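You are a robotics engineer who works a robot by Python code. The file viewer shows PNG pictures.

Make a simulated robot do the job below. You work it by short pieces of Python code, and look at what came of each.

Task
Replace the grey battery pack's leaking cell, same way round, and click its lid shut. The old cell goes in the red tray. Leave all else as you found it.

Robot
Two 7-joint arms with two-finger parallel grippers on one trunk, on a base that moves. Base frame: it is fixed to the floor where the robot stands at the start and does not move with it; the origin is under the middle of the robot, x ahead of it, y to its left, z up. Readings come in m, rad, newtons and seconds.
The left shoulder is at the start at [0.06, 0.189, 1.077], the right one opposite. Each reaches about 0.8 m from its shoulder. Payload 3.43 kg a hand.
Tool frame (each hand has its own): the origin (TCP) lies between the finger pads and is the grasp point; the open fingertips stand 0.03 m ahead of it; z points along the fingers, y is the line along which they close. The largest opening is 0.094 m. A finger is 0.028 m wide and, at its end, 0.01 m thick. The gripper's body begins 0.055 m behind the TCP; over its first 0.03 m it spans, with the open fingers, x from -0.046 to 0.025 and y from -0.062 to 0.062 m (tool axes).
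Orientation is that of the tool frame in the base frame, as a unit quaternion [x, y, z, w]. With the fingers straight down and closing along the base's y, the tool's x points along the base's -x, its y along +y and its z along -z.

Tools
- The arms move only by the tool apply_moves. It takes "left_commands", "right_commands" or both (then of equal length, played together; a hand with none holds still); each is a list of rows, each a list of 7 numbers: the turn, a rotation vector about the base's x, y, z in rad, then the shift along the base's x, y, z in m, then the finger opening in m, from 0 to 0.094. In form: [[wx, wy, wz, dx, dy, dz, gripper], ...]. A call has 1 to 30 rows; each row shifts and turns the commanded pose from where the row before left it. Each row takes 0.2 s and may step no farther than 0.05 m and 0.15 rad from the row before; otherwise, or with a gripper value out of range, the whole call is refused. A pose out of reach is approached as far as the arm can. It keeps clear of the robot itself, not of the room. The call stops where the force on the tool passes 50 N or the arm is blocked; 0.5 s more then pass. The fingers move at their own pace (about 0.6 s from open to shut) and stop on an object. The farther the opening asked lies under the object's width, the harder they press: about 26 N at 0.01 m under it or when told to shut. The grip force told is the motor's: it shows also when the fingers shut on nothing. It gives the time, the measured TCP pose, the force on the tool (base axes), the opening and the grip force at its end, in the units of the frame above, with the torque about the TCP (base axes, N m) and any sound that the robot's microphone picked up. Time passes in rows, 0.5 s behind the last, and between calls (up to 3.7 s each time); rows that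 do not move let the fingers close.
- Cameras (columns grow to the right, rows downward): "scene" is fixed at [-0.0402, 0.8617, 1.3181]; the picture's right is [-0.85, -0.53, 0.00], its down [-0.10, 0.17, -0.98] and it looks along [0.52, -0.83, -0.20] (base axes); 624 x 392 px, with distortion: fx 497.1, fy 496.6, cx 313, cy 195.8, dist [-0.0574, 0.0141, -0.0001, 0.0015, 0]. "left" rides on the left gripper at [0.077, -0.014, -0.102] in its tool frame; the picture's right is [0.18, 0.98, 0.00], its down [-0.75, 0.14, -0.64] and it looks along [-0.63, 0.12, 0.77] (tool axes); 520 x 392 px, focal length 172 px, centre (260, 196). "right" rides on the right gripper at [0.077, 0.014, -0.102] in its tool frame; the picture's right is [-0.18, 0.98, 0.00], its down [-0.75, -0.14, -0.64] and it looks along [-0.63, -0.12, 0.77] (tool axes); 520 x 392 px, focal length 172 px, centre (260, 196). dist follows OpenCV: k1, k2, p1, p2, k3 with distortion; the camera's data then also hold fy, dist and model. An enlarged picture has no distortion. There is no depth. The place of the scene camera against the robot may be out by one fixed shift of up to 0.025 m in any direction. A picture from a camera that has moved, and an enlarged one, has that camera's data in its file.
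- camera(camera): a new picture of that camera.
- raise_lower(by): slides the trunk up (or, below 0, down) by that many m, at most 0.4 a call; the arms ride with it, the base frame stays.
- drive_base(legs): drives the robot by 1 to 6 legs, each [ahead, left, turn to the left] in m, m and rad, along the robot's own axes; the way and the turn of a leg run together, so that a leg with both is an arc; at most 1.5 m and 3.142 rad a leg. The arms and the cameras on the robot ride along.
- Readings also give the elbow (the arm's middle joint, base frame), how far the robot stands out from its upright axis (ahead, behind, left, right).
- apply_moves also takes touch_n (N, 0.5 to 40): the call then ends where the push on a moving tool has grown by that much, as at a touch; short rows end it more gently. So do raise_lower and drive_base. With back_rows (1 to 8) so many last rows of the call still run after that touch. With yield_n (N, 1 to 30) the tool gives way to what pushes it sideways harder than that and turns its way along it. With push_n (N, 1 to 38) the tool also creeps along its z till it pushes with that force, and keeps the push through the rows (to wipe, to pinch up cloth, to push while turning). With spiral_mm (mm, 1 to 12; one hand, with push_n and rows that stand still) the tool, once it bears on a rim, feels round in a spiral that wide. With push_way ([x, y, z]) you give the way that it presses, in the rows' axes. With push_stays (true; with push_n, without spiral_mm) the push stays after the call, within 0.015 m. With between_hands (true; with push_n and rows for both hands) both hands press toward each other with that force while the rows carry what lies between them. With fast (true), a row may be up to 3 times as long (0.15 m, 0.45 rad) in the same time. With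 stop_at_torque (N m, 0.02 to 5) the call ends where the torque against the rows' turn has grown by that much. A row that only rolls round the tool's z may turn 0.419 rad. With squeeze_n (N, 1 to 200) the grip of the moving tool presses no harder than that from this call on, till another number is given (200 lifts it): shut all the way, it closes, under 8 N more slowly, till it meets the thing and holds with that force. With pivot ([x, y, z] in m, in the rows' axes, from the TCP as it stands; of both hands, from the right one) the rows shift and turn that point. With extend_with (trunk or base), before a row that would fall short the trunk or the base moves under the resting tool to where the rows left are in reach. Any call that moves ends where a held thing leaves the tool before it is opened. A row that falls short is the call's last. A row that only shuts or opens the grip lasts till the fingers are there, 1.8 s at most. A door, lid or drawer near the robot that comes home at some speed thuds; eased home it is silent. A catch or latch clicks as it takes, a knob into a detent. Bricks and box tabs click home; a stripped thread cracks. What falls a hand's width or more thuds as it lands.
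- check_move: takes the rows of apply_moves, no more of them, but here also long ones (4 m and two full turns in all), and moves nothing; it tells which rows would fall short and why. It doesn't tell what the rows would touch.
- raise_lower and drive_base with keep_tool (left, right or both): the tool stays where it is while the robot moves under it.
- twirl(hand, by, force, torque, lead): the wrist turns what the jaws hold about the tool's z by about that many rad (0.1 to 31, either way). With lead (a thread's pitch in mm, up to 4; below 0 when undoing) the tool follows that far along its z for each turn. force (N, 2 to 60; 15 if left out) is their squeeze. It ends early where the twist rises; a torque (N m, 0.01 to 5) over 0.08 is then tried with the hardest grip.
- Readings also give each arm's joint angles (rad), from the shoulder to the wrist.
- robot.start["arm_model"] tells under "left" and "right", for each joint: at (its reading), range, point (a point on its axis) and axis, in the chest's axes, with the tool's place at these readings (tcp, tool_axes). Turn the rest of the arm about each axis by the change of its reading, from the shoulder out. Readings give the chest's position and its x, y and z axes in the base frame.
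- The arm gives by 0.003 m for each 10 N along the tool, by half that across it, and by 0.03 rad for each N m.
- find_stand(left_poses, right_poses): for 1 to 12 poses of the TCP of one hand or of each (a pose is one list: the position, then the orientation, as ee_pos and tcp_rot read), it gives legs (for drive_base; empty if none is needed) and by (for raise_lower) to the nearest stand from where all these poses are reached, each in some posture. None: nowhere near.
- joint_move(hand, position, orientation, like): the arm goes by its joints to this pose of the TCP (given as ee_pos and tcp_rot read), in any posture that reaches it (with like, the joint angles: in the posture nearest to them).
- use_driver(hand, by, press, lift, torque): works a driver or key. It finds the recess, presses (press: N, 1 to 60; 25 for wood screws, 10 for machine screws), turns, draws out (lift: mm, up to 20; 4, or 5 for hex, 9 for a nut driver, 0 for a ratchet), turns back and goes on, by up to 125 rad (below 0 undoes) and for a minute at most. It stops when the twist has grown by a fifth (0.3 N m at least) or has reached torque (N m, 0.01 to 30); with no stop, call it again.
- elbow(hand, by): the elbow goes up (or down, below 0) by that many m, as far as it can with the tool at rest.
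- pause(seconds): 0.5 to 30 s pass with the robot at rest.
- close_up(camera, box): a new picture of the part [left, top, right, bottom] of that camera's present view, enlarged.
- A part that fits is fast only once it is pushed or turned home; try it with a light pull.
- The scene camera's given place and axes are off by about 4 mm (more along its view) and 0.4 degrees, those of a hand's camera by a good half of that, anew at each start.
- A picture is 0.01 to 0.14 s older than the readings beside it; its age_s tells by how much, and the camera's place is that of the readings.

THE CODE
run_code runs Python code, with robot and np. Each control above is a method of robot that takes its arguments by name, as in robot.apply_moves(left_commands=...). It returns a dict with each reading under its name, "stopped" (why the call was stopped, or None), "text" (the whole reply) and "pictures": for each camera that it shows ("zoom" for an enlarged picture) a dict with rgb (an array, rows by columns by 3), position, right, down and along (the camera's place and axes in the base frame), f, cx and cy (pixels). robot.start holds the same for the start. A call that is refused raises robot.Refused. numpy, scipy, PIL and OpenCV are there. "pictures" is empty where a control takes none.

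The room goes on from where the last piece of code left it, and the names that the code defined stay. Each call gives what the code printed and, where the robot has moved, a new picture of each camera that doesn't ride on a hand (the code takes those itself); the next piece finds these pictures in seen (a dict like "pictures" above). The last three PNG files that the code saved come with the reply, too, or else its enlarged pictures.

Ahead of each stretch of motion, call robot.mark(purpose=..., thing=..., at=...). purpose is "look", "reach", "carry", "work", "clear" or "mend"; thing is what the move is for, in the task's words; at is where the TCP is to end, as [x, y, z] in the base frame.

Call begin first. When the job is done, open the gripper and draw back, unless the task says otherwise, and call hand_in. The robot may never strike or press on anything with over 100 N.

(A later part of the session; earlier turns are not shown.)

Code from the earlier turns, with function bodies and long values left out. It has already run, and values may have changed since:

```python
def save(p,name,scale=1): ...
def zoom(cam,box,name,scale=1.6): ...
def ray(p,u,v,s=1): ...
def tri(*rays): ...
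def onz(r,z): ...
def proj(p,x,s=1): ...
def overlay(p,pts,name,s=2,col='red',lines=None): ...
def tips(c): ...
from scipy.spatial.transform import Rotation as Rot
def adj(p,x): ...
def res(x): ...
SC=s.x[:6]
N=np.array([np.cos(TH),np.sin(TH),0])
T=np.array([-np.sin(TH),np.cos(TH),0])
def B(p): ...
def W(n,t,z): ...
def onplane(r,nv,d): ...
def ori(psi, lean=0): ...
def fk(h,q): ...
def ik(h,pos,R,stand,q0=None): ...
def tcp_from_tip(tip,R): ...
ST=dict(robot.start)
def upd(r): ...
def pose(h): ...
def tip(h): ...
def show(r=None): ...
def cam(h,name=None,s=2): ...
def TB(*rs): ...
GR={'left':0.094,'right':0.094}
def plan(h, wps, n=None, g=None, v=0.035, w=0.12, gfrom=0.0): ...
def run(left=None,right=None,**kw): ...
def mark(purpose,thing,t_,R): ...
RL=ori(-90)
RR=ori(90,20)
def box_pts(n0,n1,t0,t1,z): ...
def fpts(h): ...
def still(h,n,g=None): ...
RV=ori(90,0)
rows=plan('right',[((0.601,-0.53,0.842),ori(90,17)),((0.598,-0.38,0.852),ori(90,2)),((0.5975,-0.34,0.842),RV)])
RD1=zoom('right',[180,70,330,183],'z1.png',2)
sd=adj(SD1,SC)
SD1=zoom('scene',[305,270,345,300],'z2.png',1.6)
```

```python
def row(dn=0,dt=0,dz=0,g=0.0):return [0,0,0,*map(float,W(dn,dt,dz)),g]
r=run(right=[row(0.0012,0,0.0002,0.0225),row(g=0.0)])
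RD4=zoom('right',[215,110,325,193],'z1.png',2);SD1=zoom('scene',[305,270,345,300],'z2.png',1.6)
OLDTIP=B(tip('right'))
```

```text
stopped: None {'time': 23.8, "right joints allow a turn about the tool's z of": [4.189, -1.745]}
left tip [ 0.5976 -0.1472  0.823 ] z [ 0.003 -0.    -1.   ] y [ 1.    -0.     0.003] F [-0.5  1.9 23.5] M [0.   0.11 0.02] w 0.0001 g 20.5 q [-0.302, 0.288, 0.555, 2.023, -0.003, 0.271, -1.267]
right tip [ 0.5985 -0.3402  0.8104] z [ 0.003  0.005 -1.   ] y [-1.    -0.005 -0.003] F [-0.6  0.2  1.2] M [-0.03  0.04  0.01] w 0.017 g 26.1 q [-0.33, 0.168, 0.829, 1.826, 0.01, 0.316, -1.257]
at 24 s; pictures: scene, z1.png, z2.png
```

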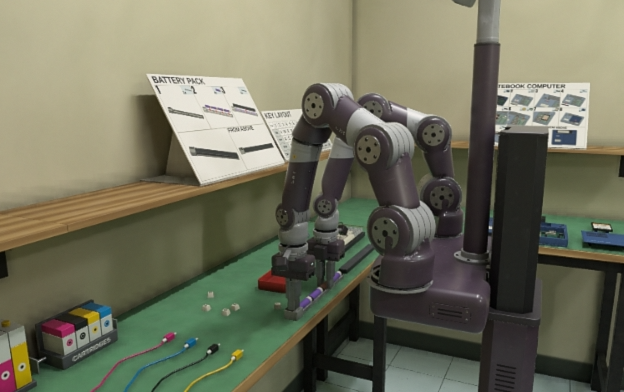

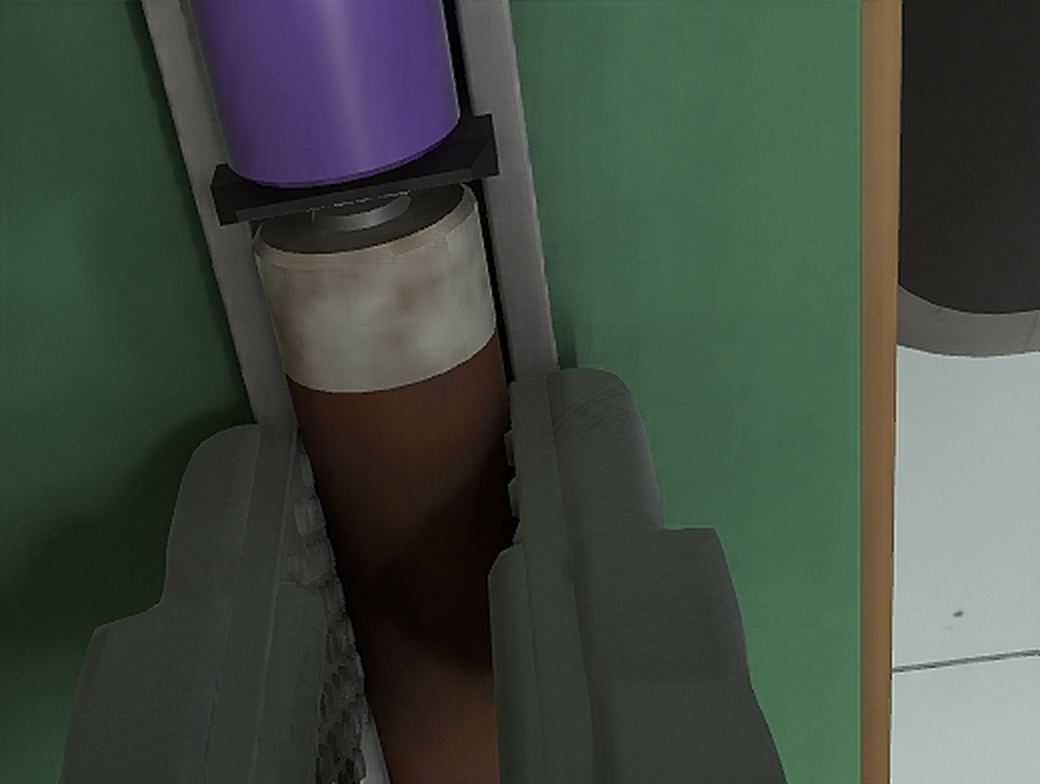

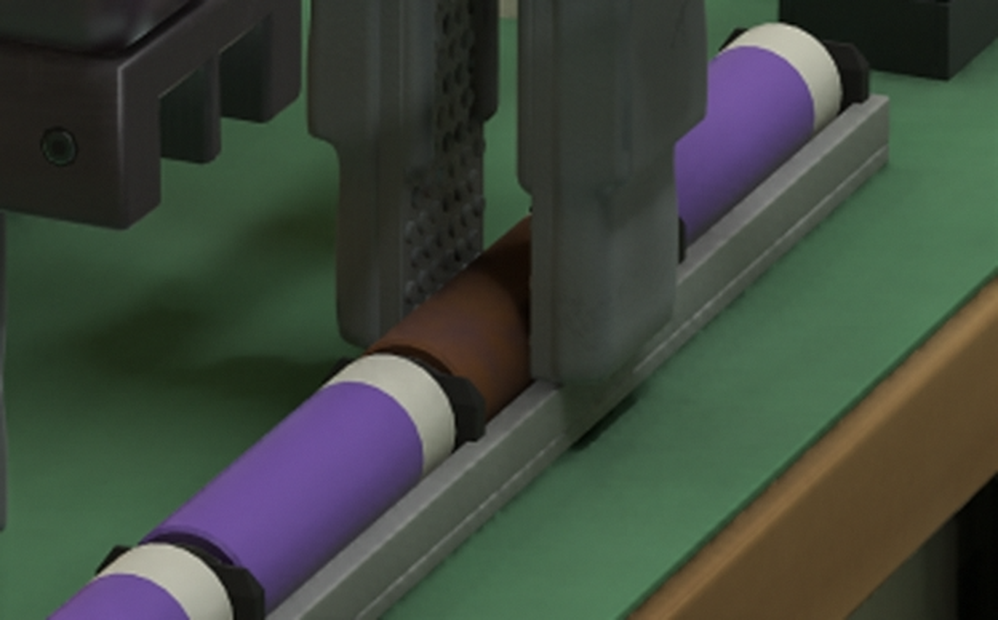

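```python
mark('work',"leaking cell",(0.5985,-0.3402,0.836),RV)
r=run(right=[row(dz=d) for d in (0.002,0.004,0.005,0.005,0.005,0.005)],touch_n=8)
RD5=zoom('right',[195,85,335,190],'z1.png',2);SD1=zoom('scene',[295,260,355,305],'z2.png',1.6)
```

```text
stopped: None {'time': 25.4, "right joints allow a turn about the tool's z of": [4.189, -1.745]}
left tip [ 0.5977 -0.1471  0.823 ] z [ 0.004 -0.002 -1.   ] y [1.    0.001 0.004] F [-0.9  2.2 24.3] M [-0.01  0.08  0.01] w 0.0001 g 20.7 q [-0.3, 0.288, 0.557, 2.025, 0.003, 0.271, -1.272]
right tip [ 0.5983 -0.3413  0.8355] z [ 0.003  0.005 -1.   ] y [-1.    -0.005 -0.003] F [-1.   0.2  0.2] M [ 0.02 -0.    0.02] w 0.017 g 26.1 q [-0.33, 0.105, 0.789, 1.861, 0.009, 0.384, -1.255]
at 25 s; pictures: scene, z1.png, z2.png
```

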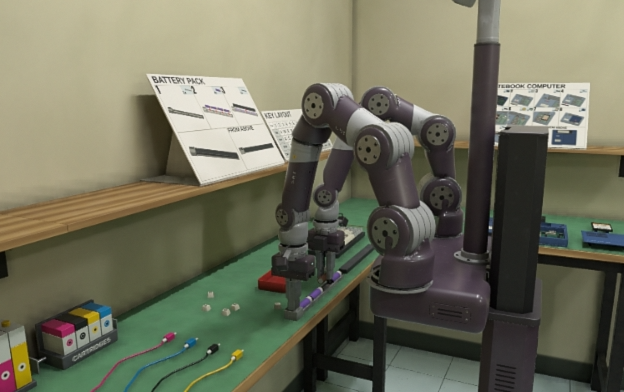

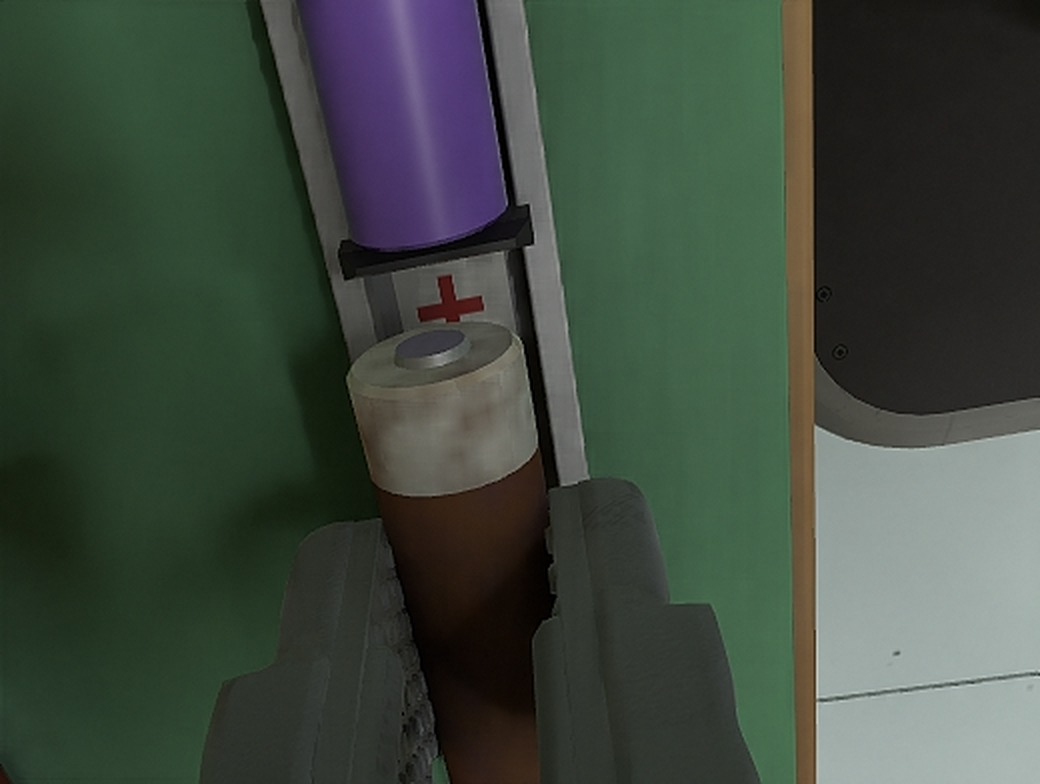

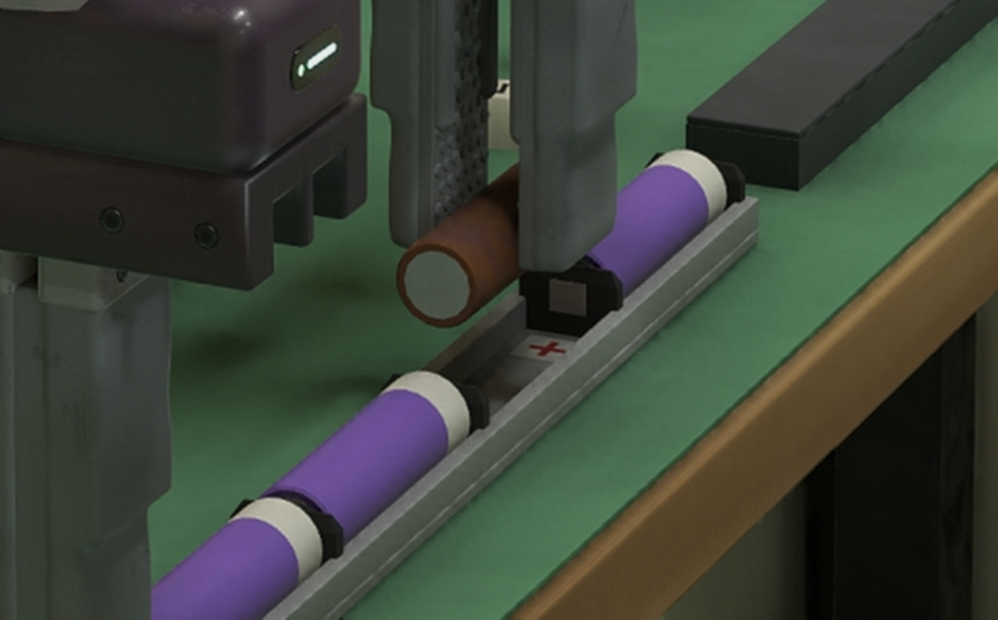

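```python
RT=ori(96.5,0)
mark('carry',"old cell",(0.724,-0.32,0.811),RT)
b=plan('right',[((0.62,-0.338,0.856),ori(91)),((0.70,-0.324,0.858),ori(95.5)),((0.724,-0.32,0.843),RT),((0.724,-0.32,0.82),RT)],n=10)
a=plan('left',[((0.598,-0.145,0.85),RL),((0.64,-0.05,0.94),RL)],n=10)
print(robot.check_move(left_commands=a,right_commands=b)['text'])
r=run(a,b)
if r['stopped'] is None:
    r=run(right=plan('right',[((0.724,-0.32,0.806),RT)],n=5),touch_n=2.5)
R5=cam('right','r.png');SD1=zoom('scene',[245,245,355,325],'z2.png',1.6)
```

```text
every row is in reach
stopped: None {'time': 28.5, "left joints allow a turn about the tool's z of": [1.396, -4.538], "right joints allow a turn about the tool's z of": [4.363, -1.571]}
left tip [ 0.6397 -0.048   0.9298] z [-0.004  0.002 -1.   ] y [ 1.    -0.    -0.004] F [-0.7  0.8 -0.5] M [-0.   -0.02  0.  ] w 0.0001 g 20.7 q [0.031, 0.136, 0.36, 1.983, -0.005, 0.663, -1.599]
right tip [ 0.7237 -0.3186  0.8187] z [-0.004 -0.001 -1.   ] y [-0.994 -0.111  0.004] F [-0.8  0.4 -0.2] M [ 0.01  0.02 -0.02] w 0.017 g 25.8 q [-0.281, 0.517, 0.604, 1.398, 0.0, 0.625, -1.398]
stopped: stopped in row 5 (right hand): the force on the tool changed by as much as was asked; the commanded pose now lies on the row's line, as far along as the tool got {'time': 30.0, "right joints allow a turn about the tool's z of": [4.363, -1.571], 'stopped in row 5 (right hand)': "the force on the tool changed by as much as was asked; the commanded pose now lies on the row's line, as far along as the tool got"}
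left tip [ 0.6397 -0.048   0.9297] z [-0.004  0.002 -1.   ] y [ 1.    -0.    -0.004] F [-0.1  0.5 -0.3] M [-0.03  0.02 -0.03] w 0.0001 g 20.0 q [0.031, 0.138, 0.361, 1.983, -0.005, 0.663, -1.599]
right tip [ 0.7231 -0.3205  0.811 ] z [-0.006 -0.003 -1.   ] y [-0.994 -0.111  0.006] F [-0.  -0.3 -0.4] M [-0.02  0.01 -0.02] w 0.017 g 25.8 q [-0.281, 0.529, 0.611, 1.395, 0.0, 0.611, -1.4]
at 30 s; pictures: scene, r.png, z2.png
```

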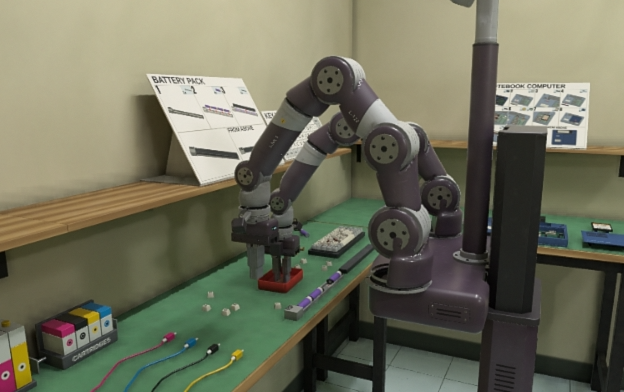

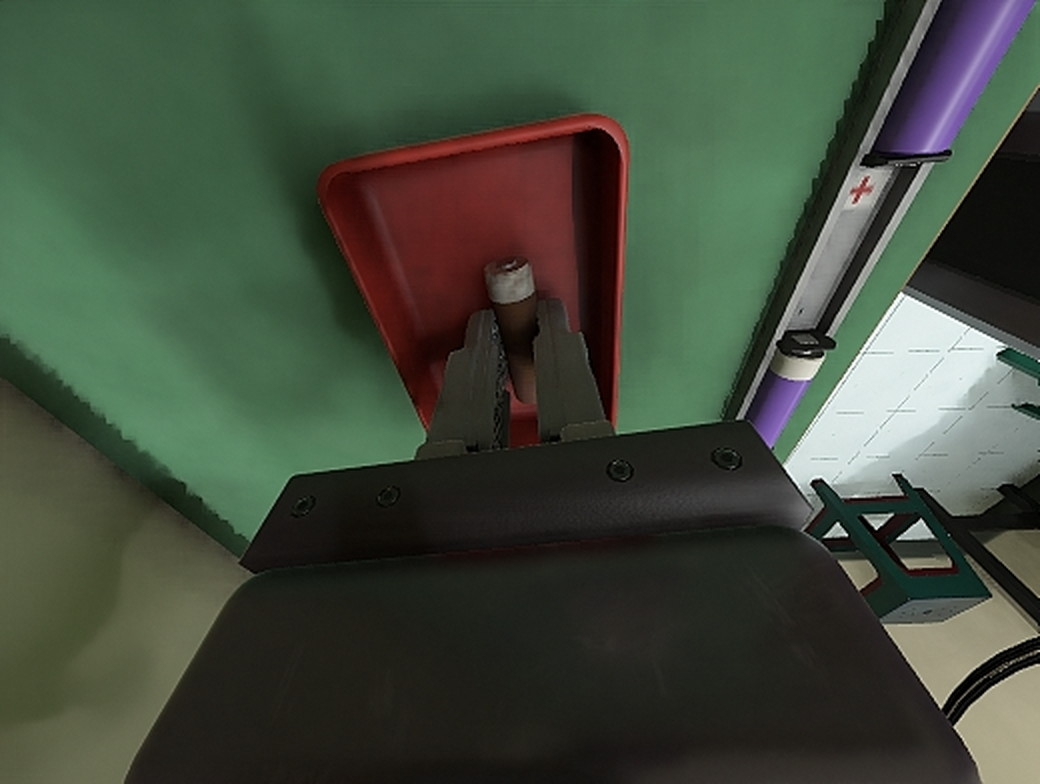

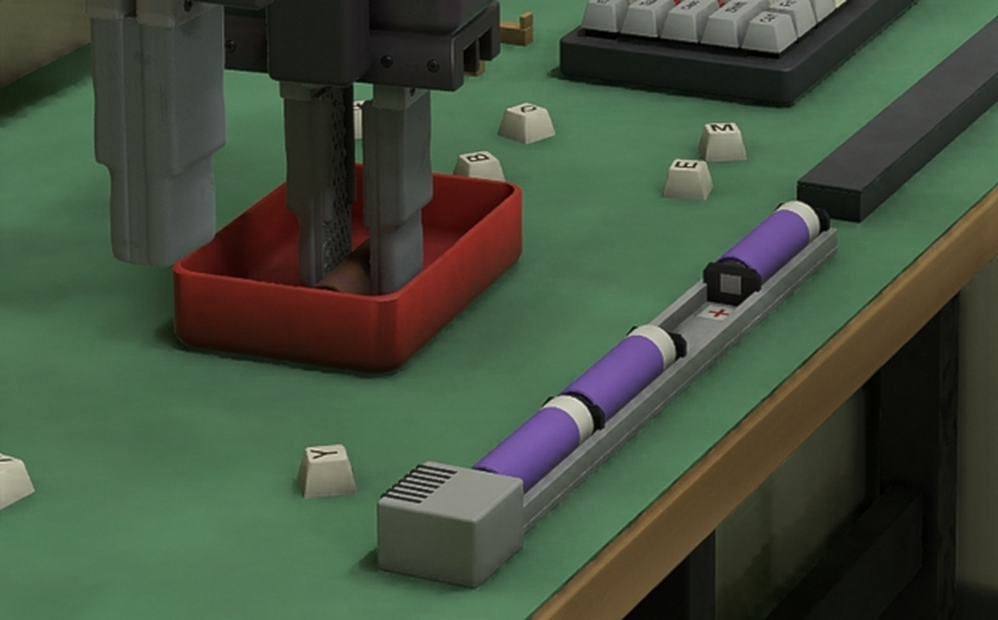

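```python
def stand():
    c=B(ST['chest position']);return (c[0],c[1],c[2])
def sim(h,rows,verbose=True):
    p,R=pose(h);q=np.array(ST[h+'_joint angles']);out=[]
    for r_ in rows:
        p=p+np.array(r_[3:6]);R=Rot.from_rotvec(r_[:3])*R
        q,e1,e2,pts=ik(h,p,R,stand(),q)
        P=[pts[3]+(pts[4]-pts[3])*u for u in np.linspace(0,1,6)]+[pts[4]+(pts[5]-pts[4])*u for u in np.linspace(0,1,20)]+[pts[6]]
        d=min(np.hypot(max(0.78-x[0],0),max(1.10-x[2],0)) for x in P)
        if verbose:print(np.round(B(p+R.apply([0,0,.03])),3),np.round(q,2),round(e1,4),'wrist',np.round(pts[5],3),'shelf',round(d,3))
    return q
print(stand())
RS=ori(137.5,-30)
rows=plan('right',[((0.722,-0.325,0.856),ori(97,-3)),((0.73,-0.47,0.868),ori(116,-24)),((0.79,-0.68,0.862),ori(134,-37)),((0.875,-0.792,0.836),ori(137.5,-32))],g=0.04)
print(len(rows),robot.check_move(right_commands=rows)['text']);sim('right',rows)
```

```text
(np.float64(0.2587984214882019), np.float64(-0.2484578576644639), np.float64(1.0778))
18 every row is in reach
[ 0.723 -0.322  0.837] [-0.29  0.48  0.59  1.41 -0.04  0.67 -1.37] 0.0 wrist [ 0.723 -0.316  1.072] shelf 0.064
[ 0.722 -0.325  0.856] [-0.3   0.44  0.57  1.43 -0.08  0.71 -1.34] 0.0 wrist [ 0.721 -0.313  1.091] shelf 0.06
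[ 0.722 -0.337  0.86 ] [-0.31  0.42  0.58  1.44 -0.18  0.71 -1.3 ] 0.0 wrist [ 0.715 -0.31   1.094] shelf 0.066
[ 0.723 -0.364  0.864] [-0.29  0.39  0.6   1.48 -0.31  0.69 -1.29] 0.0 wrist [ 0.708 -0.321  1.094] shelf 0.072
[ 0.724 -0.402  0.866] [-0.24  0.34  0.64  1.52 -0.45  0.66 -1.29] 0.0 wrist [ 0.701 -0.343  1.092] shelf 0.079
[ 0.727 -0.445  0.868] [-0.18  0.3   0.69  1.54 -0.63  0.62 -1.27] 0.0 wrist [ 0.693 -0.369  1.088] shelf 0.087
[ 0.732 -0.482  0.868] [-0.11  0.26  0.74  1.55 -0.8   0.57 -1.25] 0.0 wrist [ 0.687 -0.395  1.081] shelf 0.095
[ 0.738 -0.518  0.868] [-0.03  0.24  0.78  1.55 -0.93  0.52 -1.26] 0.0 wrist [ 0.683 -0.427  1.077] shelf 0.099
[ 0.746 -0.555  0.867] [ 0.06  0.23  0.82  1.52 -1.05  0.46 -1.27] 0.0 wrist [ 0.682 -0.46   1.072] shelf 0.102
[ 0.756 -0.591  0.866] [ 0.15  0.23  0.86  1.47 -1.17  0.4  -1.29] 0.0 wrist [ 0.683 -0.493  1.067] shelf 0.103
[ 0.767 -0.626  0.865] [ 0.24  0.25  0.89  1.41 -1.28  0.35 -1.31] 0.0 wrist [ 0.685 -0.526  1.061] shelf 0.103
[ 0.78  -0.658  0.863] [ 0.31  0.29  0.92  1.32 -1.38  0.3  -1.33] 0.0 wrist [ 0.688 -0.557  1.054] shelf 0.102
[ 0.794 -0.688  0.861] [ 0.38  0.37  0.87  1.27 -1.41  0.25 -1.4 ] 0.0 wrist [ 0.696 -0.587  1.05 ] shelf 0.098
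[ 0.81  -0.714  0.858] [ 0.43  0.55  0.63  1.31 -1.27  0.21 -1.58] 0.0 wrist [ 0.713 -0.618  1.049] shelf 0.084
[ 0.827 -0.738  0.852] [ 0.47  0.75  0.36  1.35 -1.03  0.2  -1.86] 0.0 wrist [ 0.732 -0.645  1.046] shelf 0.071
[ 0.844 -0.759  0.847] [ 0.49  0.92  0.17  1.31 -0.71  0.23 -2.23] 0.0 wrist [ 0.75  -0.67   1.043] shelf 0.059
[ 0.861 -0.777  0.841] [ 0.51  1.04  0.08  1.2  -0.46  0.29 -2.5 ] 0.0 wrist [ 0.768 -0.691  1.039] shelf 0.051
[ 0.875 -0.792  0.836] [ 0.53  1.15  0.01  1.07 -0.31  0.38 -2.67] 0.0 wrist [ 0.783 -0.708  1.035] shelf 0.046
at 30 s; pictures: scene
```

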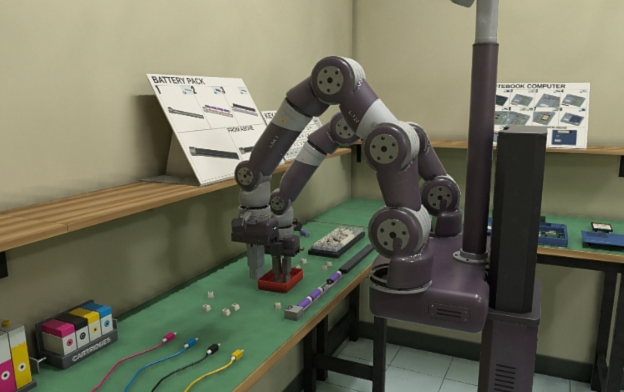

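```python
GR['right']=0.036
rows=plan('right',[((0.721,-0.325,0.853),ori(97,-3)),((0.73,-0.47,0.866),ori(116,-24)),((0.79,-0.68,0.86),ori(134,-40)),((0.872,-0.789,0.833),ori(137.5,-39))],g=0.04)
print(len(rows),robot.check_move(right_commands=rows)['text']);sim('right',rows)
rows2=plan('right',[((0.721,-0.325,0.853),ori(97,-3)),((0.73,-0.47,0.866),ori(116,-24)),((0.79,-0.68,0.86),ori(134,-40)),((0.872,-0.789,0.833),ori(137.5,-39)),((0.891,-0.807,0.811),ori(137.5,-35))],g=0.04)
q=sim('right',rows2,False);print(q)
# keyboard top height
print(B(onplane(ray(adj(SD1,SC),600,3,1.6),T,-0.605)))
```

```text
18 every row is in reach
[ 0.722 -0.322  0.836] [-0.29  0.48  0.59  1.41 -0.04  0.66 -1.36] 0.0 wrist [ 0.722 -0.316  1.071] shelf 0.065
[ 0.721 -0.325  0.853] [-0.3   0.45  0.58  1.43 -0.09  0.7  -1.33] 0.0 wrist [ 0.719 -0.312  1.088] shelf 0.062
[ 0.721 -0.338  0.858] [-0.31  0.42  0.59  1.45 -0.19  0.7  -1.3 ] 0.0 wrist [ 0.713 -0.31   1.091] shelf 0.067
[ 0.722 -0.366  0.862] [-0.29  0.39  0.61  1.48 -0.32  0.68 -1.29] 0.0 wrist [ 0.707 -0.322  1.092] shelf 0.073
[ 0.724 -0.404  0.864] [-0.24  0.34  0.64  1.52 -0.46  0.65 -1.28] 0.0 wrist [ 0.7   -0.344  1.09 ] shelf 0.08
[ 0.727 -0.446  0.866] [-0.18  0.3   0.69  1.54 -0.64  0.61 -1.27] 0.0 wrist [ 0.693 -0.37   1.085] shelf 0.088
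[ 0.732 -0.482  0.866] [-0.11  0.26  0.75  1.55 -0.81  0.57 -1.23] 0.0 wrist [ 0.686 -0.394  1.079] shelf 0.096
[ 0.738 -0.518  0.866] [-0.03  0.23  0.8   1.54 -0.96  0.52 -1.22] 0.0 wrist [ 0.682 -0.425  1.074] shelf 0.101
[ 0.746 -0.554  0.865] [ 0.05  0.21  0.86  1.51 -1.1   0.47 -1.21] 0.0 wrist [ 0.68  -0.456  1.068] shelf 0.105
[ 0.756 -0.59   0.864] [ 0.14  0.21  0.92  1.45 -1.25  0.42 -1.2 ] 0.0 wrist [ 0.679 -0.488  1.061] shelf 0.108
[ 0.767 -0.625  0.863] [ 0.22  0.21  0.98  1.37 -1.39  0.37 -1.19] 0.0 wrist [ 0.68  -0.519  1.054] shelf 0.11
[ 0.78  -0.657  0.861] [ 0.3   0.23  1.04  1.26 -1.51  0.32 -1.19] 0.0 wrist [ 0.682 -0.549  1.046] shelf 0.111
[ 0.793 -0.686  0.86 ] [ 0.36  0.28  1.05  1.17 -1.59  0.28 -1.21] 0.0 wrist [ 0.688 -0.578  1.04 ] shelf 0.11
[ 0.808 -0.712  0.856] [ 0.41  0.41  0.92  1.15 -1.55  0.23 -1.3 ] 0.0 wrist [ 0.702 -0.606  1.037] shelf 0.1
[ 0.825 -0.736  0.85 ] [ 0.45  0.57  0.74  1.15 -1.48  0.2  -1.41] 0.0 wrist [ 0.718 -0.631  1.032] shelf 0.09
[ 0.842 -0.757  0.844] [ 0.48  0.74  0.53  1.17 -1.38  0.18 -1.55] 0.0 wrist [ 0.734 -0.654  1.026] shelf 0.081
[ 0.858 -0.774  0.838] [ 0.5   0.91  0.29  1.21 -1.21  0.17 -1.74] 0.0 wrist [ 0.749 -0.673  1.021] shelf 0.073
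[ 0.872 -0.789  0.833] [ 0.52  1.07  0.1   1.21 -0.95  0.17 -2.02] 0.0 wrist [ 0.763 -0.689  1.016] shelf 0.067
[ 0.5322  1.2996 -0.0627  0.9888 -0.3693  0.3378 -2.6192]
[ 0.7564 -0.605   0.8316]
at 30 s; pictures: scene
```

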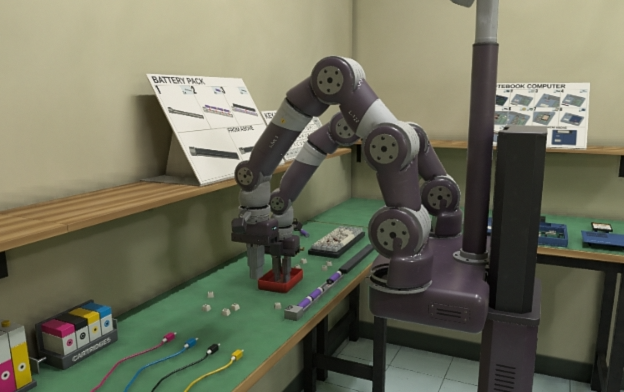

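```python
mark('clear',"old cell",(0.721,-0.325,0.853),RT)
r=run(right=still('right',1,0.036))
mark('reach',"new cell",(0.872,-0.789,0.833),ori(137.5,-39))
r=run(right=rows)
print(ST['right_elbow'],ST['chest position'])
R6=cam('right','r.png');RE1=zoom('right',[195,95,335,200],'z1.png',2);SE1=zoom('scene',[265,140,415,260],'z2.png',2)
```

```text
stopped: None {'time': 30.6, "right joints allow a turn about the tool's z of": [4.363, -1.571]}
left tip [ 0.6397 -0.048   0.9297] z [-0.004  0.002 -1.   ] y [ 1.    -0.    -0.004] F [ 0.2  0.5 -0.5] M [-0.    0.04  0.02] w 0.0001 g 20.5 q [0.031, 0.136, 0.361, 1.983, -0.005, 0.663, -1.599]
right tip [ 0.7243 -0.3214  0.8111] z [-0.006 -0.003 -1.   ] y [-0.994 -0.111  0.006] F [-0.1  1.2  0.2] M [-0.01  0.01 -0.03] w 0.0362 g 0.0 q [-0.281, 0.534, 0.607, 1.389, 0.0, 0.614, -1.4]
stopped: None {'time': 35.5, "right joints allow a turn about the tool's z of": [5.585, -1.047]}
left tip [ 0.6409 -0.05    0.9299] z [-0.003  0.003 -1.   ] y [ 1.    -0.    -0.003] F [0.6 0.1 0.6] M [ 0.01 -0.02 -0.02] w 0.0001 g 20.5 q [0.031, 0.136, 0.361, 1.984, -0.005, 0.661, -1.599]
right tip [ 0.8749 -0.7875  0.832 ] z [ 0.468 -0.42  -0.777] y [-0.673 -0.74  -0.006] F [ 0.   0.1 -0.4] M [0.   0.   0.04] w 0.0402 g 0.1 q [0.511, 1.122, -0.033, 1.293, -1.002, 0.164, -1.965]
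[0.6497, -0.5039, 1.1882] [0.2897, -0.2138, 1.0777]
at 36 s; pictures: scene, r.png, z1.png, z2.png
```

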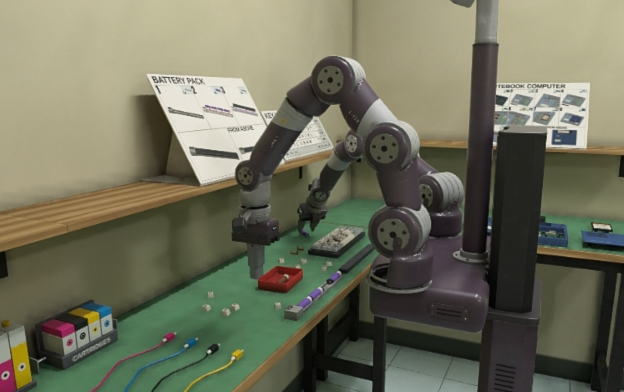

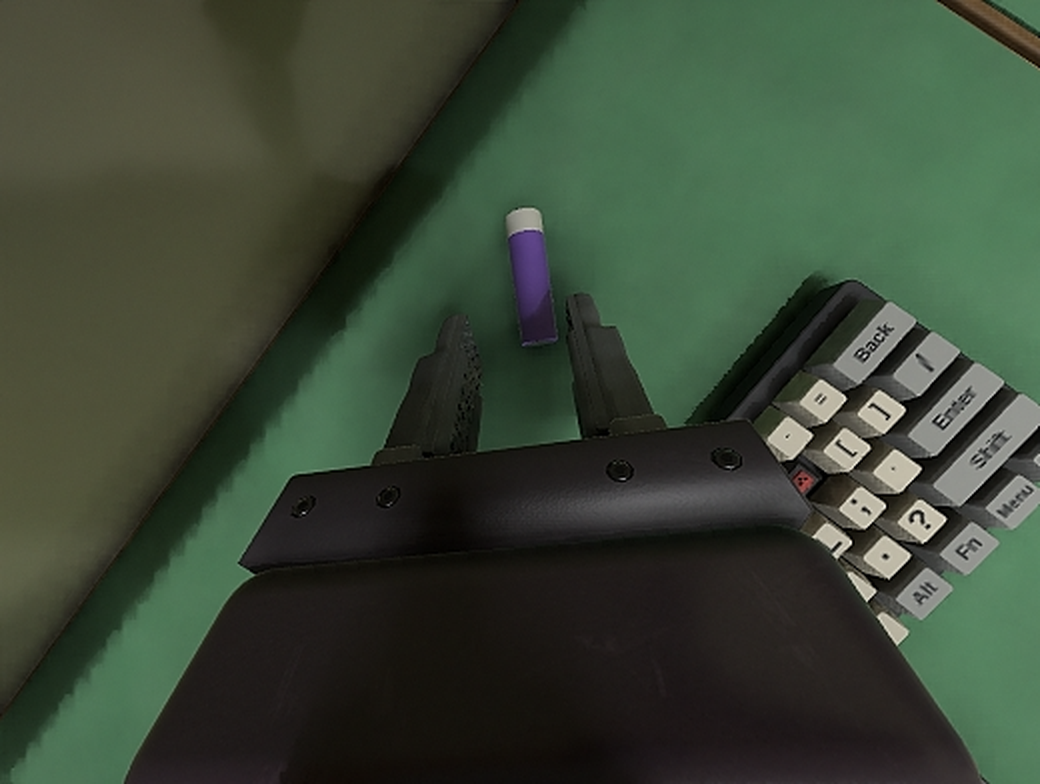

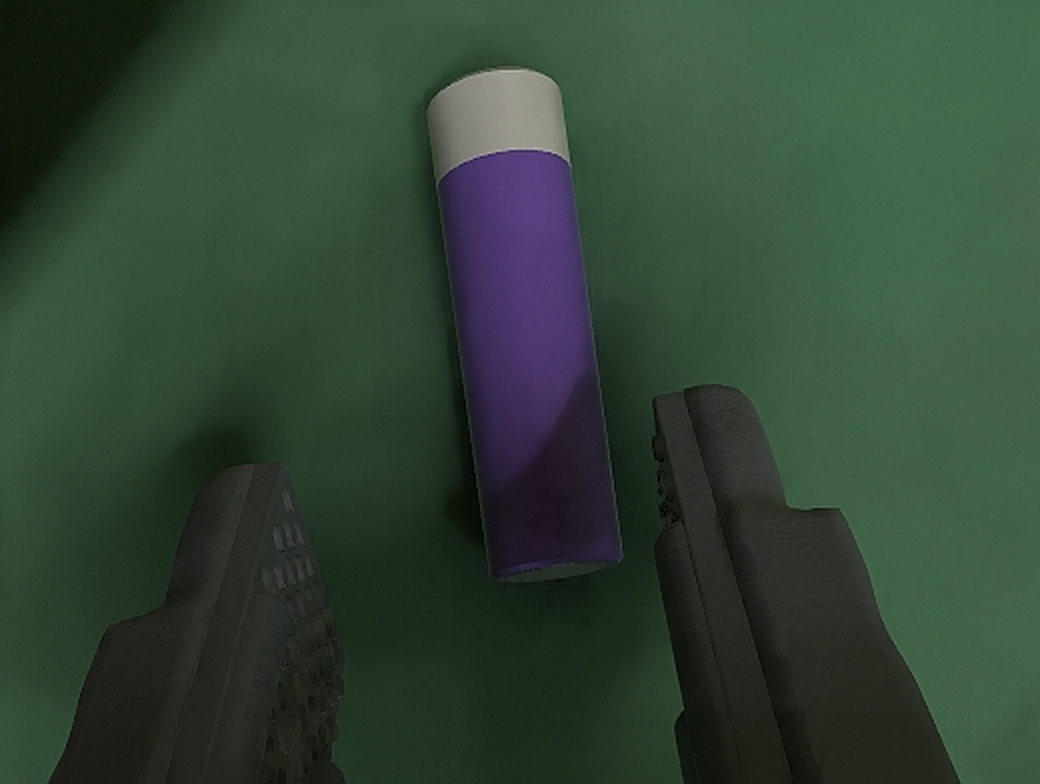

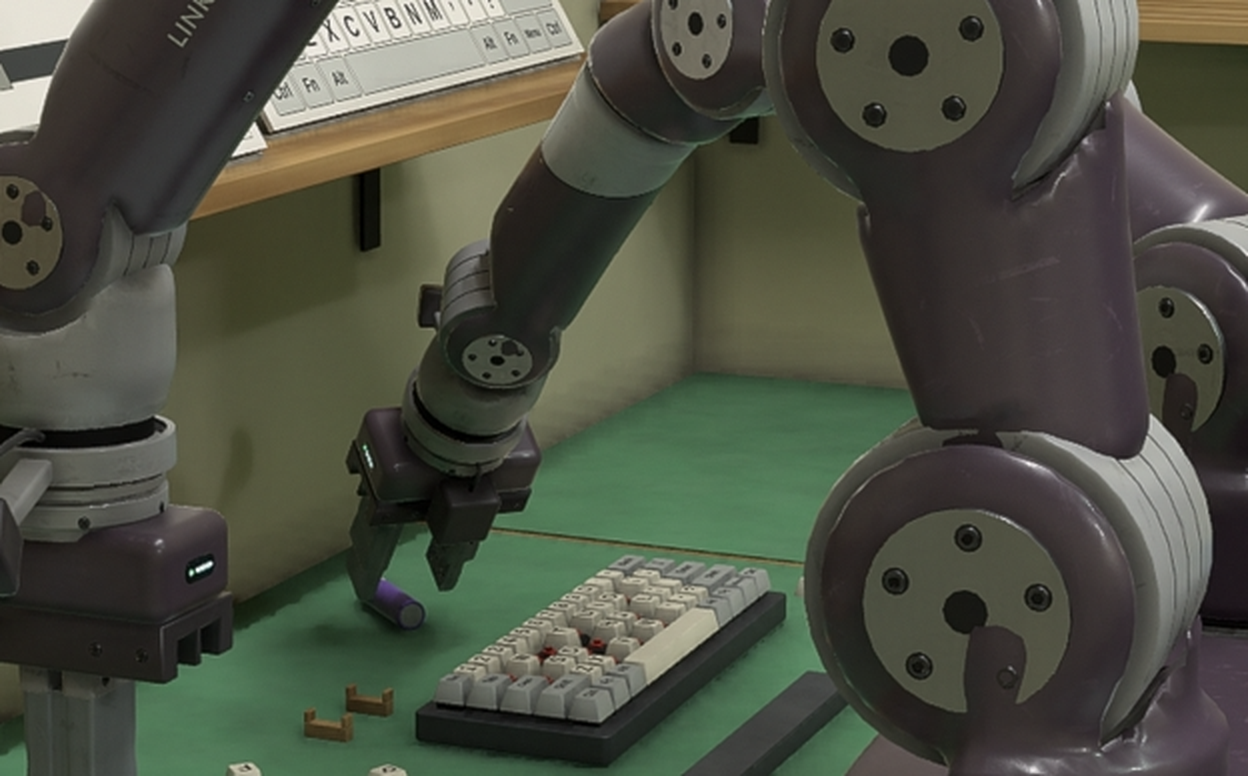

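```python
def rc(p):
    q=dict(p);q['cx']=p['cx']+0.0079*p['f'];q['cy']=p['cy']+0.008*p['f'];return q
e=rc(RE1)
P=[B(onz(ray(e,*uv,2),.809)) for uv in [(427,108),(561,88),(490,576),(624,558),(438,186),(571,166)]]
print(np.array(P),np.linalg.norm(P[0]-P[1]),np.linalg.norm(P[2]-P[3]))
pw=(P[0]+P[1])/2;pm=(P[2]+P[3])/2;ax=(pw-pm)/np.linalg.norm(pw-pm);ang=np.degrees(np.arctan2(ax[1],ax[0]))
cc=pm+ax*0.0325;print(cc,ang,np.linalg.norm(pw-pm))
LEAN=33
RS=ori(180+ang,-LEAN)
gt=cc+ax*0.009;gt[2]=0.8025+0.014*np.sin(np.radians(LEAN))
rows=plan('right',[(tuple(gt),RS)],n=6)
print(gt,robot.check_move(right_commands=rows)['text']);sim('right',rows)
```

```text
[[ 0.9259 -0.8285  0.809 ]
 [ 0.9127 -0.8414  0.809 ]
 [ 0.8786 -0.7846  0.809 ]
 [ 0.8658 -0.7979  0.809 ]
 [ 0.918  -0.8213  0.809 ]
 [ 0.905  -0.8342  0.809 ]] 0.018448092784399333 0.01846147678002714
[ 0.896  -0.8133  0.809 ] -42.89820500048447 0.06433147534206438
[ 0.9026 -0.8195  0.8101] every row is in reach
[ 0.878 -0.792  0.829] [ 0.51  1.18 -0.09  1.26 -0.8   0.19 -2.17] 0.0 wrist [ 0.771 -0.694  1.014] shelf 0.064
[ 0.883 -0.797  0.825] [ 0.52  1.24 -0.13  1.2  -0.6   0.23 -2.37] 0.0 wrist [ 0.778 -0.702  1.013] shelf 0.061
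[ 0.889 -0.803  0.821] [ 0.53  1.29 -0.16  1.12 -0.45  0.29 -2.53] 0.0 wrist [ 0.787 -0.711  1.011] shelf 0.06
[ 0.894 -0.81   0.817] [ 0.53  1.36 -0.18  1.03 -0.35  0.36 -2.64] 0.0 wrist [ 0.795 -0.719  1.01 ] shelf 0.059
[ 0.899 -0.815  0.813] [ 0.54  1.42 -0.2   0.92 -0.28  0.44 -2.71] 0.0 wrist [ 0.803 -0.727  1.008] shelf 0.06
[ 0.903 -0.819  0.81 ] [ 0.54  1.47 -0.22  0.83 -0.24  0.5  -2.76] 0.0 wrist [ 0.809 -0.732  1.007] shelf 0.062
at 36 s; pictures: scene
```

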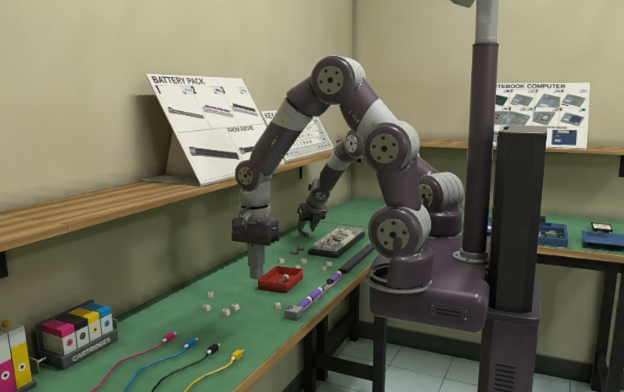

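```python
mid=cc-ax*0.013;mid[2]=0.824
rows=plan('right',[(tuple(mid),ori(180+ang,-37)),(tuple(gt),RS)],n=8)
mark('reach',"new cell",tuple(gt),RS)
r=run(right=rows,touch_n=5)
RE2=zoom('right',[195,105,335,210],'z1.png',2);SE1=zoom('scene',[280,205,340,250],'z2.png',1.6)
```

```text
stopped: None {'time': 38.0, "right joints allow a turn about the tool's z of": [5.76, -0.175]}
left tip [ 0.641  -0.0501  0.9299] z [-0.003  0.003 -1.   ] y [ 1.    -0.    -0.003] F [ 0.7 -0.2  0.9] M [-0.02  0.03 -0.01] w 0.0001 g 20.1 q [0.031, 0.136, 0.361, 1.984, -0.005, 0.661, -1.599]
right tip [ 0.9008 -0.8205  0.8124] z [ 0.392 -0.37  -0.842] y [-0.682 -0.731  0.003] F [-0.4 -0.9  0.8] M [-0.01 -0.01  0.  ] w 0.0402 g 0.0 q [0.543, 1.473, -0.241, 0.848, -0.234, 0.511, -2.761]
at 38 s; pictures: scene, z1.png, z2.png
```

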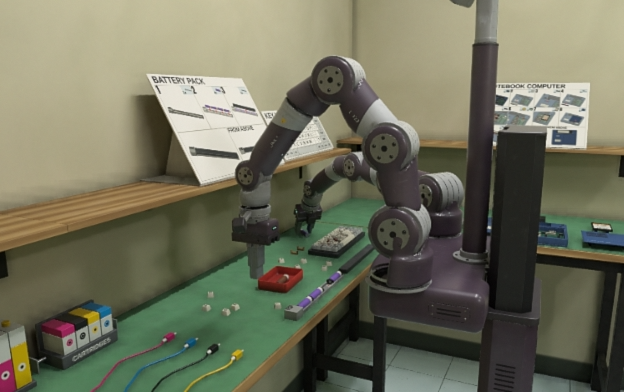

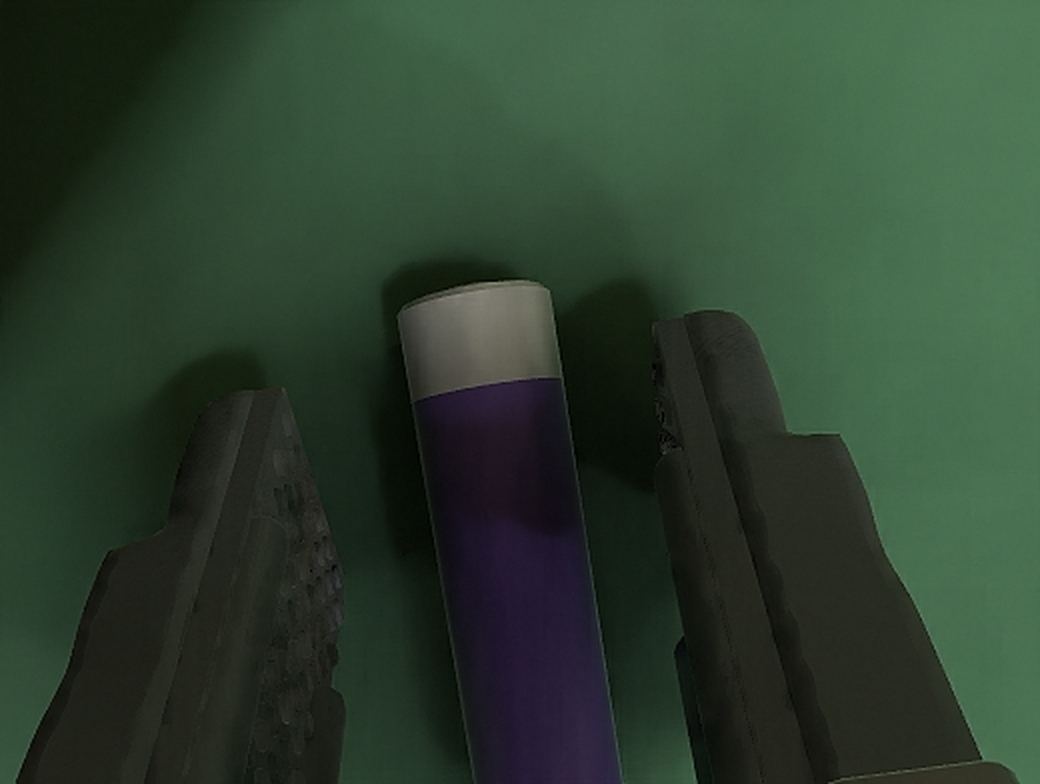

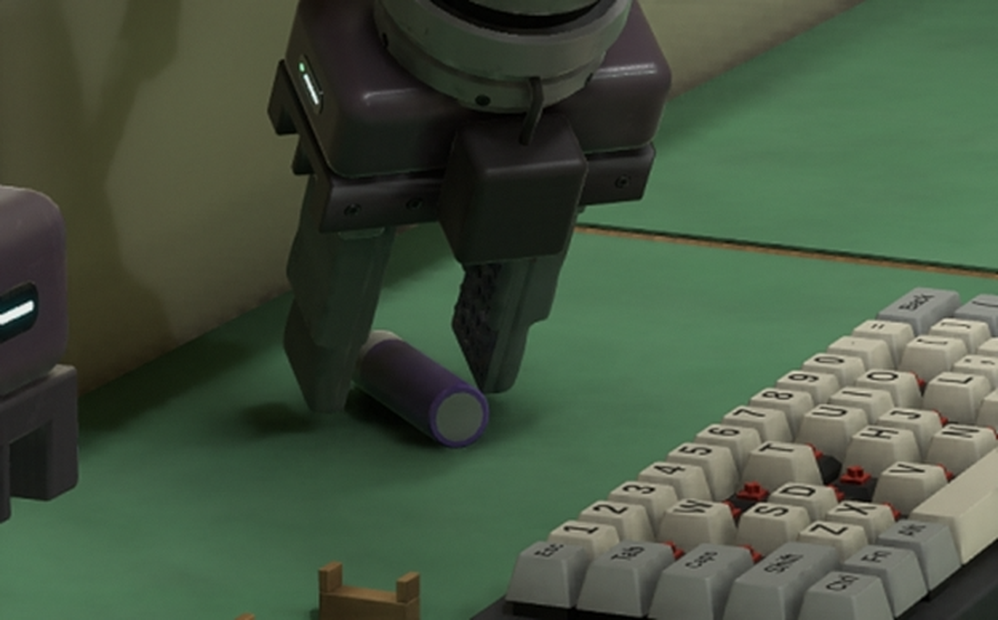

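```python
r=run(right=[row(0.0006,0.0006,-0.002,0.028),row(g=0.0)])
RE3=zoom('right',[195,125,335,230],'z1.png',2);SE1=zoom('scene',[280,205,340,250],'z2.png',1.6)
GP=pose('right')
```

```text
stopped: None {'time': 38.7, "right joints allow a turn about the tool's z of": [5.76, -0.175]}
left tip [ 0.6409 -0.0501  0.9299] z [-0.003  0.003 -1.   ] y [ 1.    -0.    -0.003] F [ 0.1  0.5 -0.4] M [0.02 0.02 0.02] w 0.0001 g 20.2 q [0.031, 0.136, 0.361, 1.984, -0.005, 0.661, -1.599]
right tip [ 0.9016 -0.8203  0.8101] z [ 0.396 -0.375 -0.839] y [-0.682 -0.732  0.006] F [-0.7 -0.7  1.8] M [-0.01  0.06  0.02] w 0.0171 g 25.8 q [0.541, 1.471, -0.236, 0.857, -0.25, 0.496, -2.747]
at 39 s; pictures: scene, z1.png, z2.png
```

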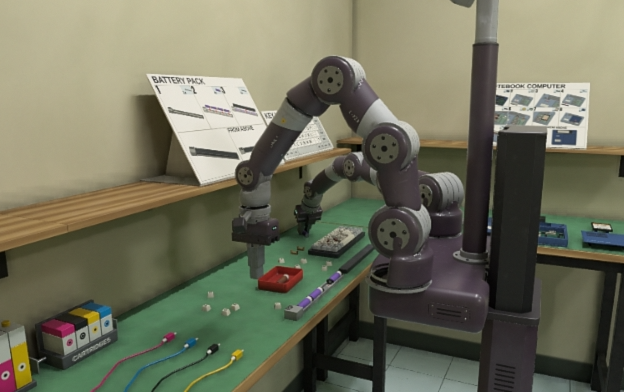

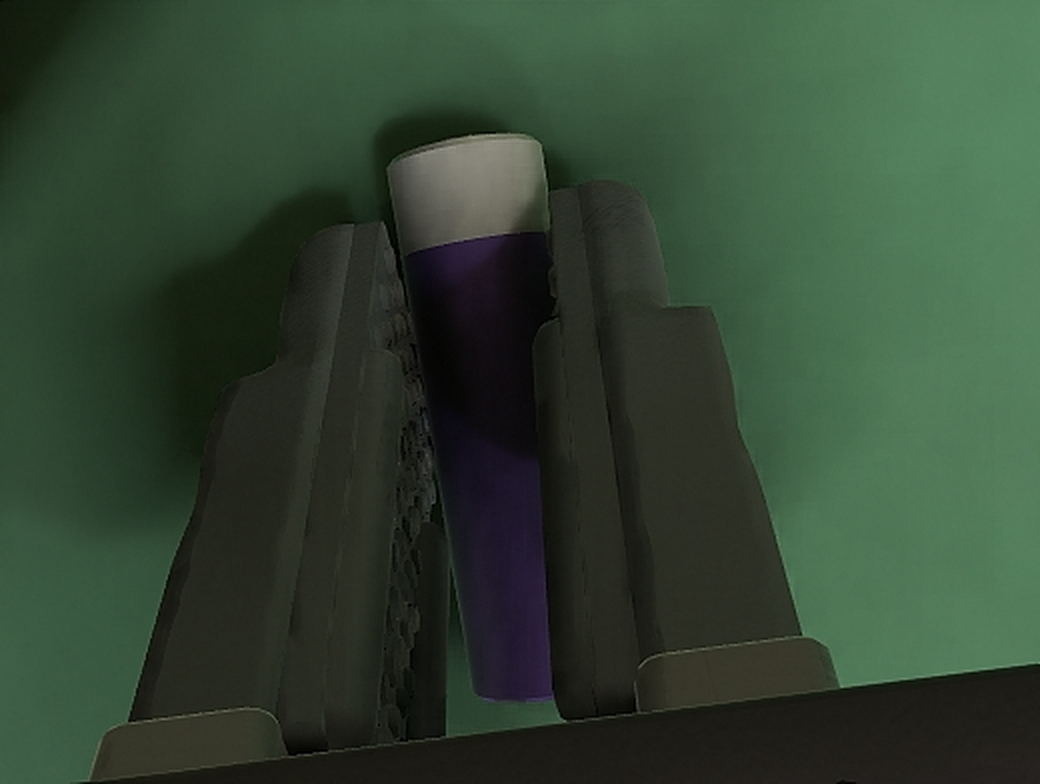

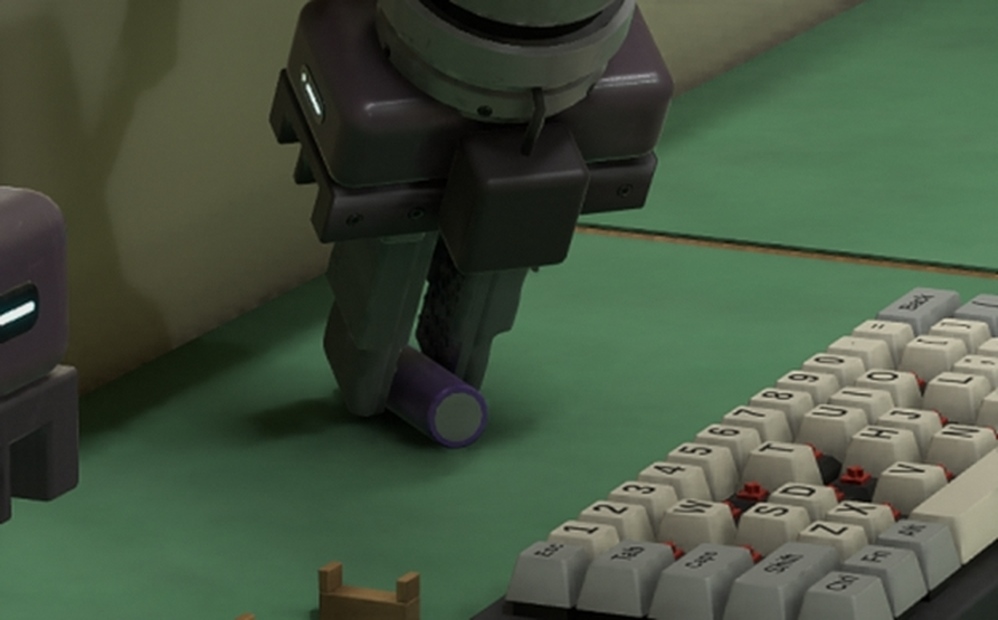

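```python
RI=ori(90,-33)
rows=plan('right',[((0.878,-0.797,0.829),ori(137,-38)),((0.815,-0.72,0.863),ori(133,-39)),((0.68,-0.50,0.868),ori(108,-35)),((0.605,-0.36,0.856),ori(91,-33)),((0.5985,-0.3497,0.837),RI)],v=0.03)
print(len(rows),robot.check_move(right_commands=rows)['text']);sim('right',rows)
```

```text
22 every row is in reach
[ 0.891 -0.81   0.819] [ 0.53  1.34 -0.19  1.07 -0.39  0.34 -2.59] 0.0 wrist [ 0.792 -0.717  1.011] shelf 0.059
[ 0.879 -0.798  0.829] [ 0.52  1.18 -0.05  1.21 -0.73  0.21 -2.24] 0.0 wrist [ 0.773 -0.699  1.014] shelf 0.063
[ 0.865 -0.783  0.838] [ 0.5   1.    0.16  1.22 -0.98  0.19 -1.97] 0.0 wrist [ 0.76  -0.682  1.023] shelf 0.065
[ 0.85  -0.765  0.848] [ 0.48  0.82  0.4   1.2  -1.15  0.2  -1.76] 0.0 wrist [ 0.746 -0.662  1.032] shelf 0.069
[ 0.834 -0.745  0.857] [ 0.45  0.65  0.6   1.18 -1.27  0.22 -1.61] 0.0 wrist [ 0.732 -0.64   1.041] shelf 0.074
[ 0.818 -0.724  0.863] [ 0.42  0.49  0.78  1.17 -1.36  0.25 -1.47] 0.0 wrist [ 0.717 -0.616  1.045] shelf 0.083
[ 0.802 -0.701  0.864] [ 0.37  0.38  0.9   1.19 -1.4   0.3  -1.36] 0.0 wrist [ 0.706 -0.59   1.048] shelf 0.091
[ 0.785 -0.677  0.865] [ 0.32  0.29  0.97  1.24 -1.4   0.36 -1.27] 0.0 wrist [ 0.696 -0.562  1.05 ] shelf 0.098
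[ 0.768 -0.651  0.866] [ 0.25  0.22  1.02  1.29 -1.37  0.42 -1.18] 0.0 wrist [ 0.686 -0.533  1.052] shelf 0.106
[ 0.752 -0.624  0.867] [ 0.18  0.15  1.06  1.34 -1.34  0.48 -1.11] 0.0 wrist [ 0.676 -0.503  1.054] shelf 0.113
[ 0.735 -0.596  0.867] [ 0.1   0.1   1.08  1.39 -1.28  0.54 -1.04] 0.0 wrist [ 0.667 -0.473  1.056] shelf 0.121
[ 0.719 -0.568  0.868] [ 0.01  0.06  1.09  1.43 -1.21  0.6  -0.98] 0.0 wrist [ 0.659 -0.443  1.057] shelf 0.129
[ 0.703 -0.541  0.868] [-0.07  0.04  1.09  1.47 -1.13  0.66 -0.92] 0.0 wrist [ 0.65  -0.414  1.059] shelf 0.136
[ 0.688 -0.513  0.868] [-0.16  0.03  1.09  1.5  -1.05  0.71 -0.86] 0.0 wrist [ 0.642 -0.386  1.06 ] shelf 0.143
[ 0.673 -0.487  0.868] [-0.25  0.02  1.08  1.51 -0.97  0.77 -0.81] 0.0 wrist [ 0.635 -0.358  1.061] shelf 0.151
[ 0.658 -0.459  0.867] [-0.34  0.03  1.08  1.51 -0.88  0.82 -0.75] 0.0 wrist [ 0.627 -0.33   1.061] shelf 0.158
[ 0.643 -0.432  0.866] [-0.42  0.04  1.07  1.5  -0.79  0.87 -0.7 ] 0.0 wrist [ 0.619 -0.302  1.061] shelf 0.165
[ 0.63  -0.407  0.864] [-0.5   0.07  1.06  1.48 -0.72  0.91 -0.65] 0.0 wrist [ 0.613 -0.277  1.059] shelf 0.172
[ 0.619 -0.386  0.861] [-0.56  0.09  1.05  1.46 -0.65  0.94 -0.6 ] 0.0 wrist [ 0.608 -0.256  1.057] shelf 0.177
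[ 0.61  -0.369  0.858] [-0.6   0.14  1.    1.47 -0.6   0.96 -0.55] 0.0 wrist [ 0.604 -0.241  1.055] shelf 0.181
[ 0.603 -0.357  0.854] [-0.64  0.19  0.95  1.49 -0.57  0.96 -0.51] 0.0 wrist [ 0.602 -0.229  1.051] shelf 0.185
[ 0.598 -0.35   0.837] [-0.66  0.24  0.96  1.46 -0.56  0.94 -0.47] 0.0 wrist [ 0.598 -0.222  1.034] shelf 0.193
at 39 s; pictures: scene
```

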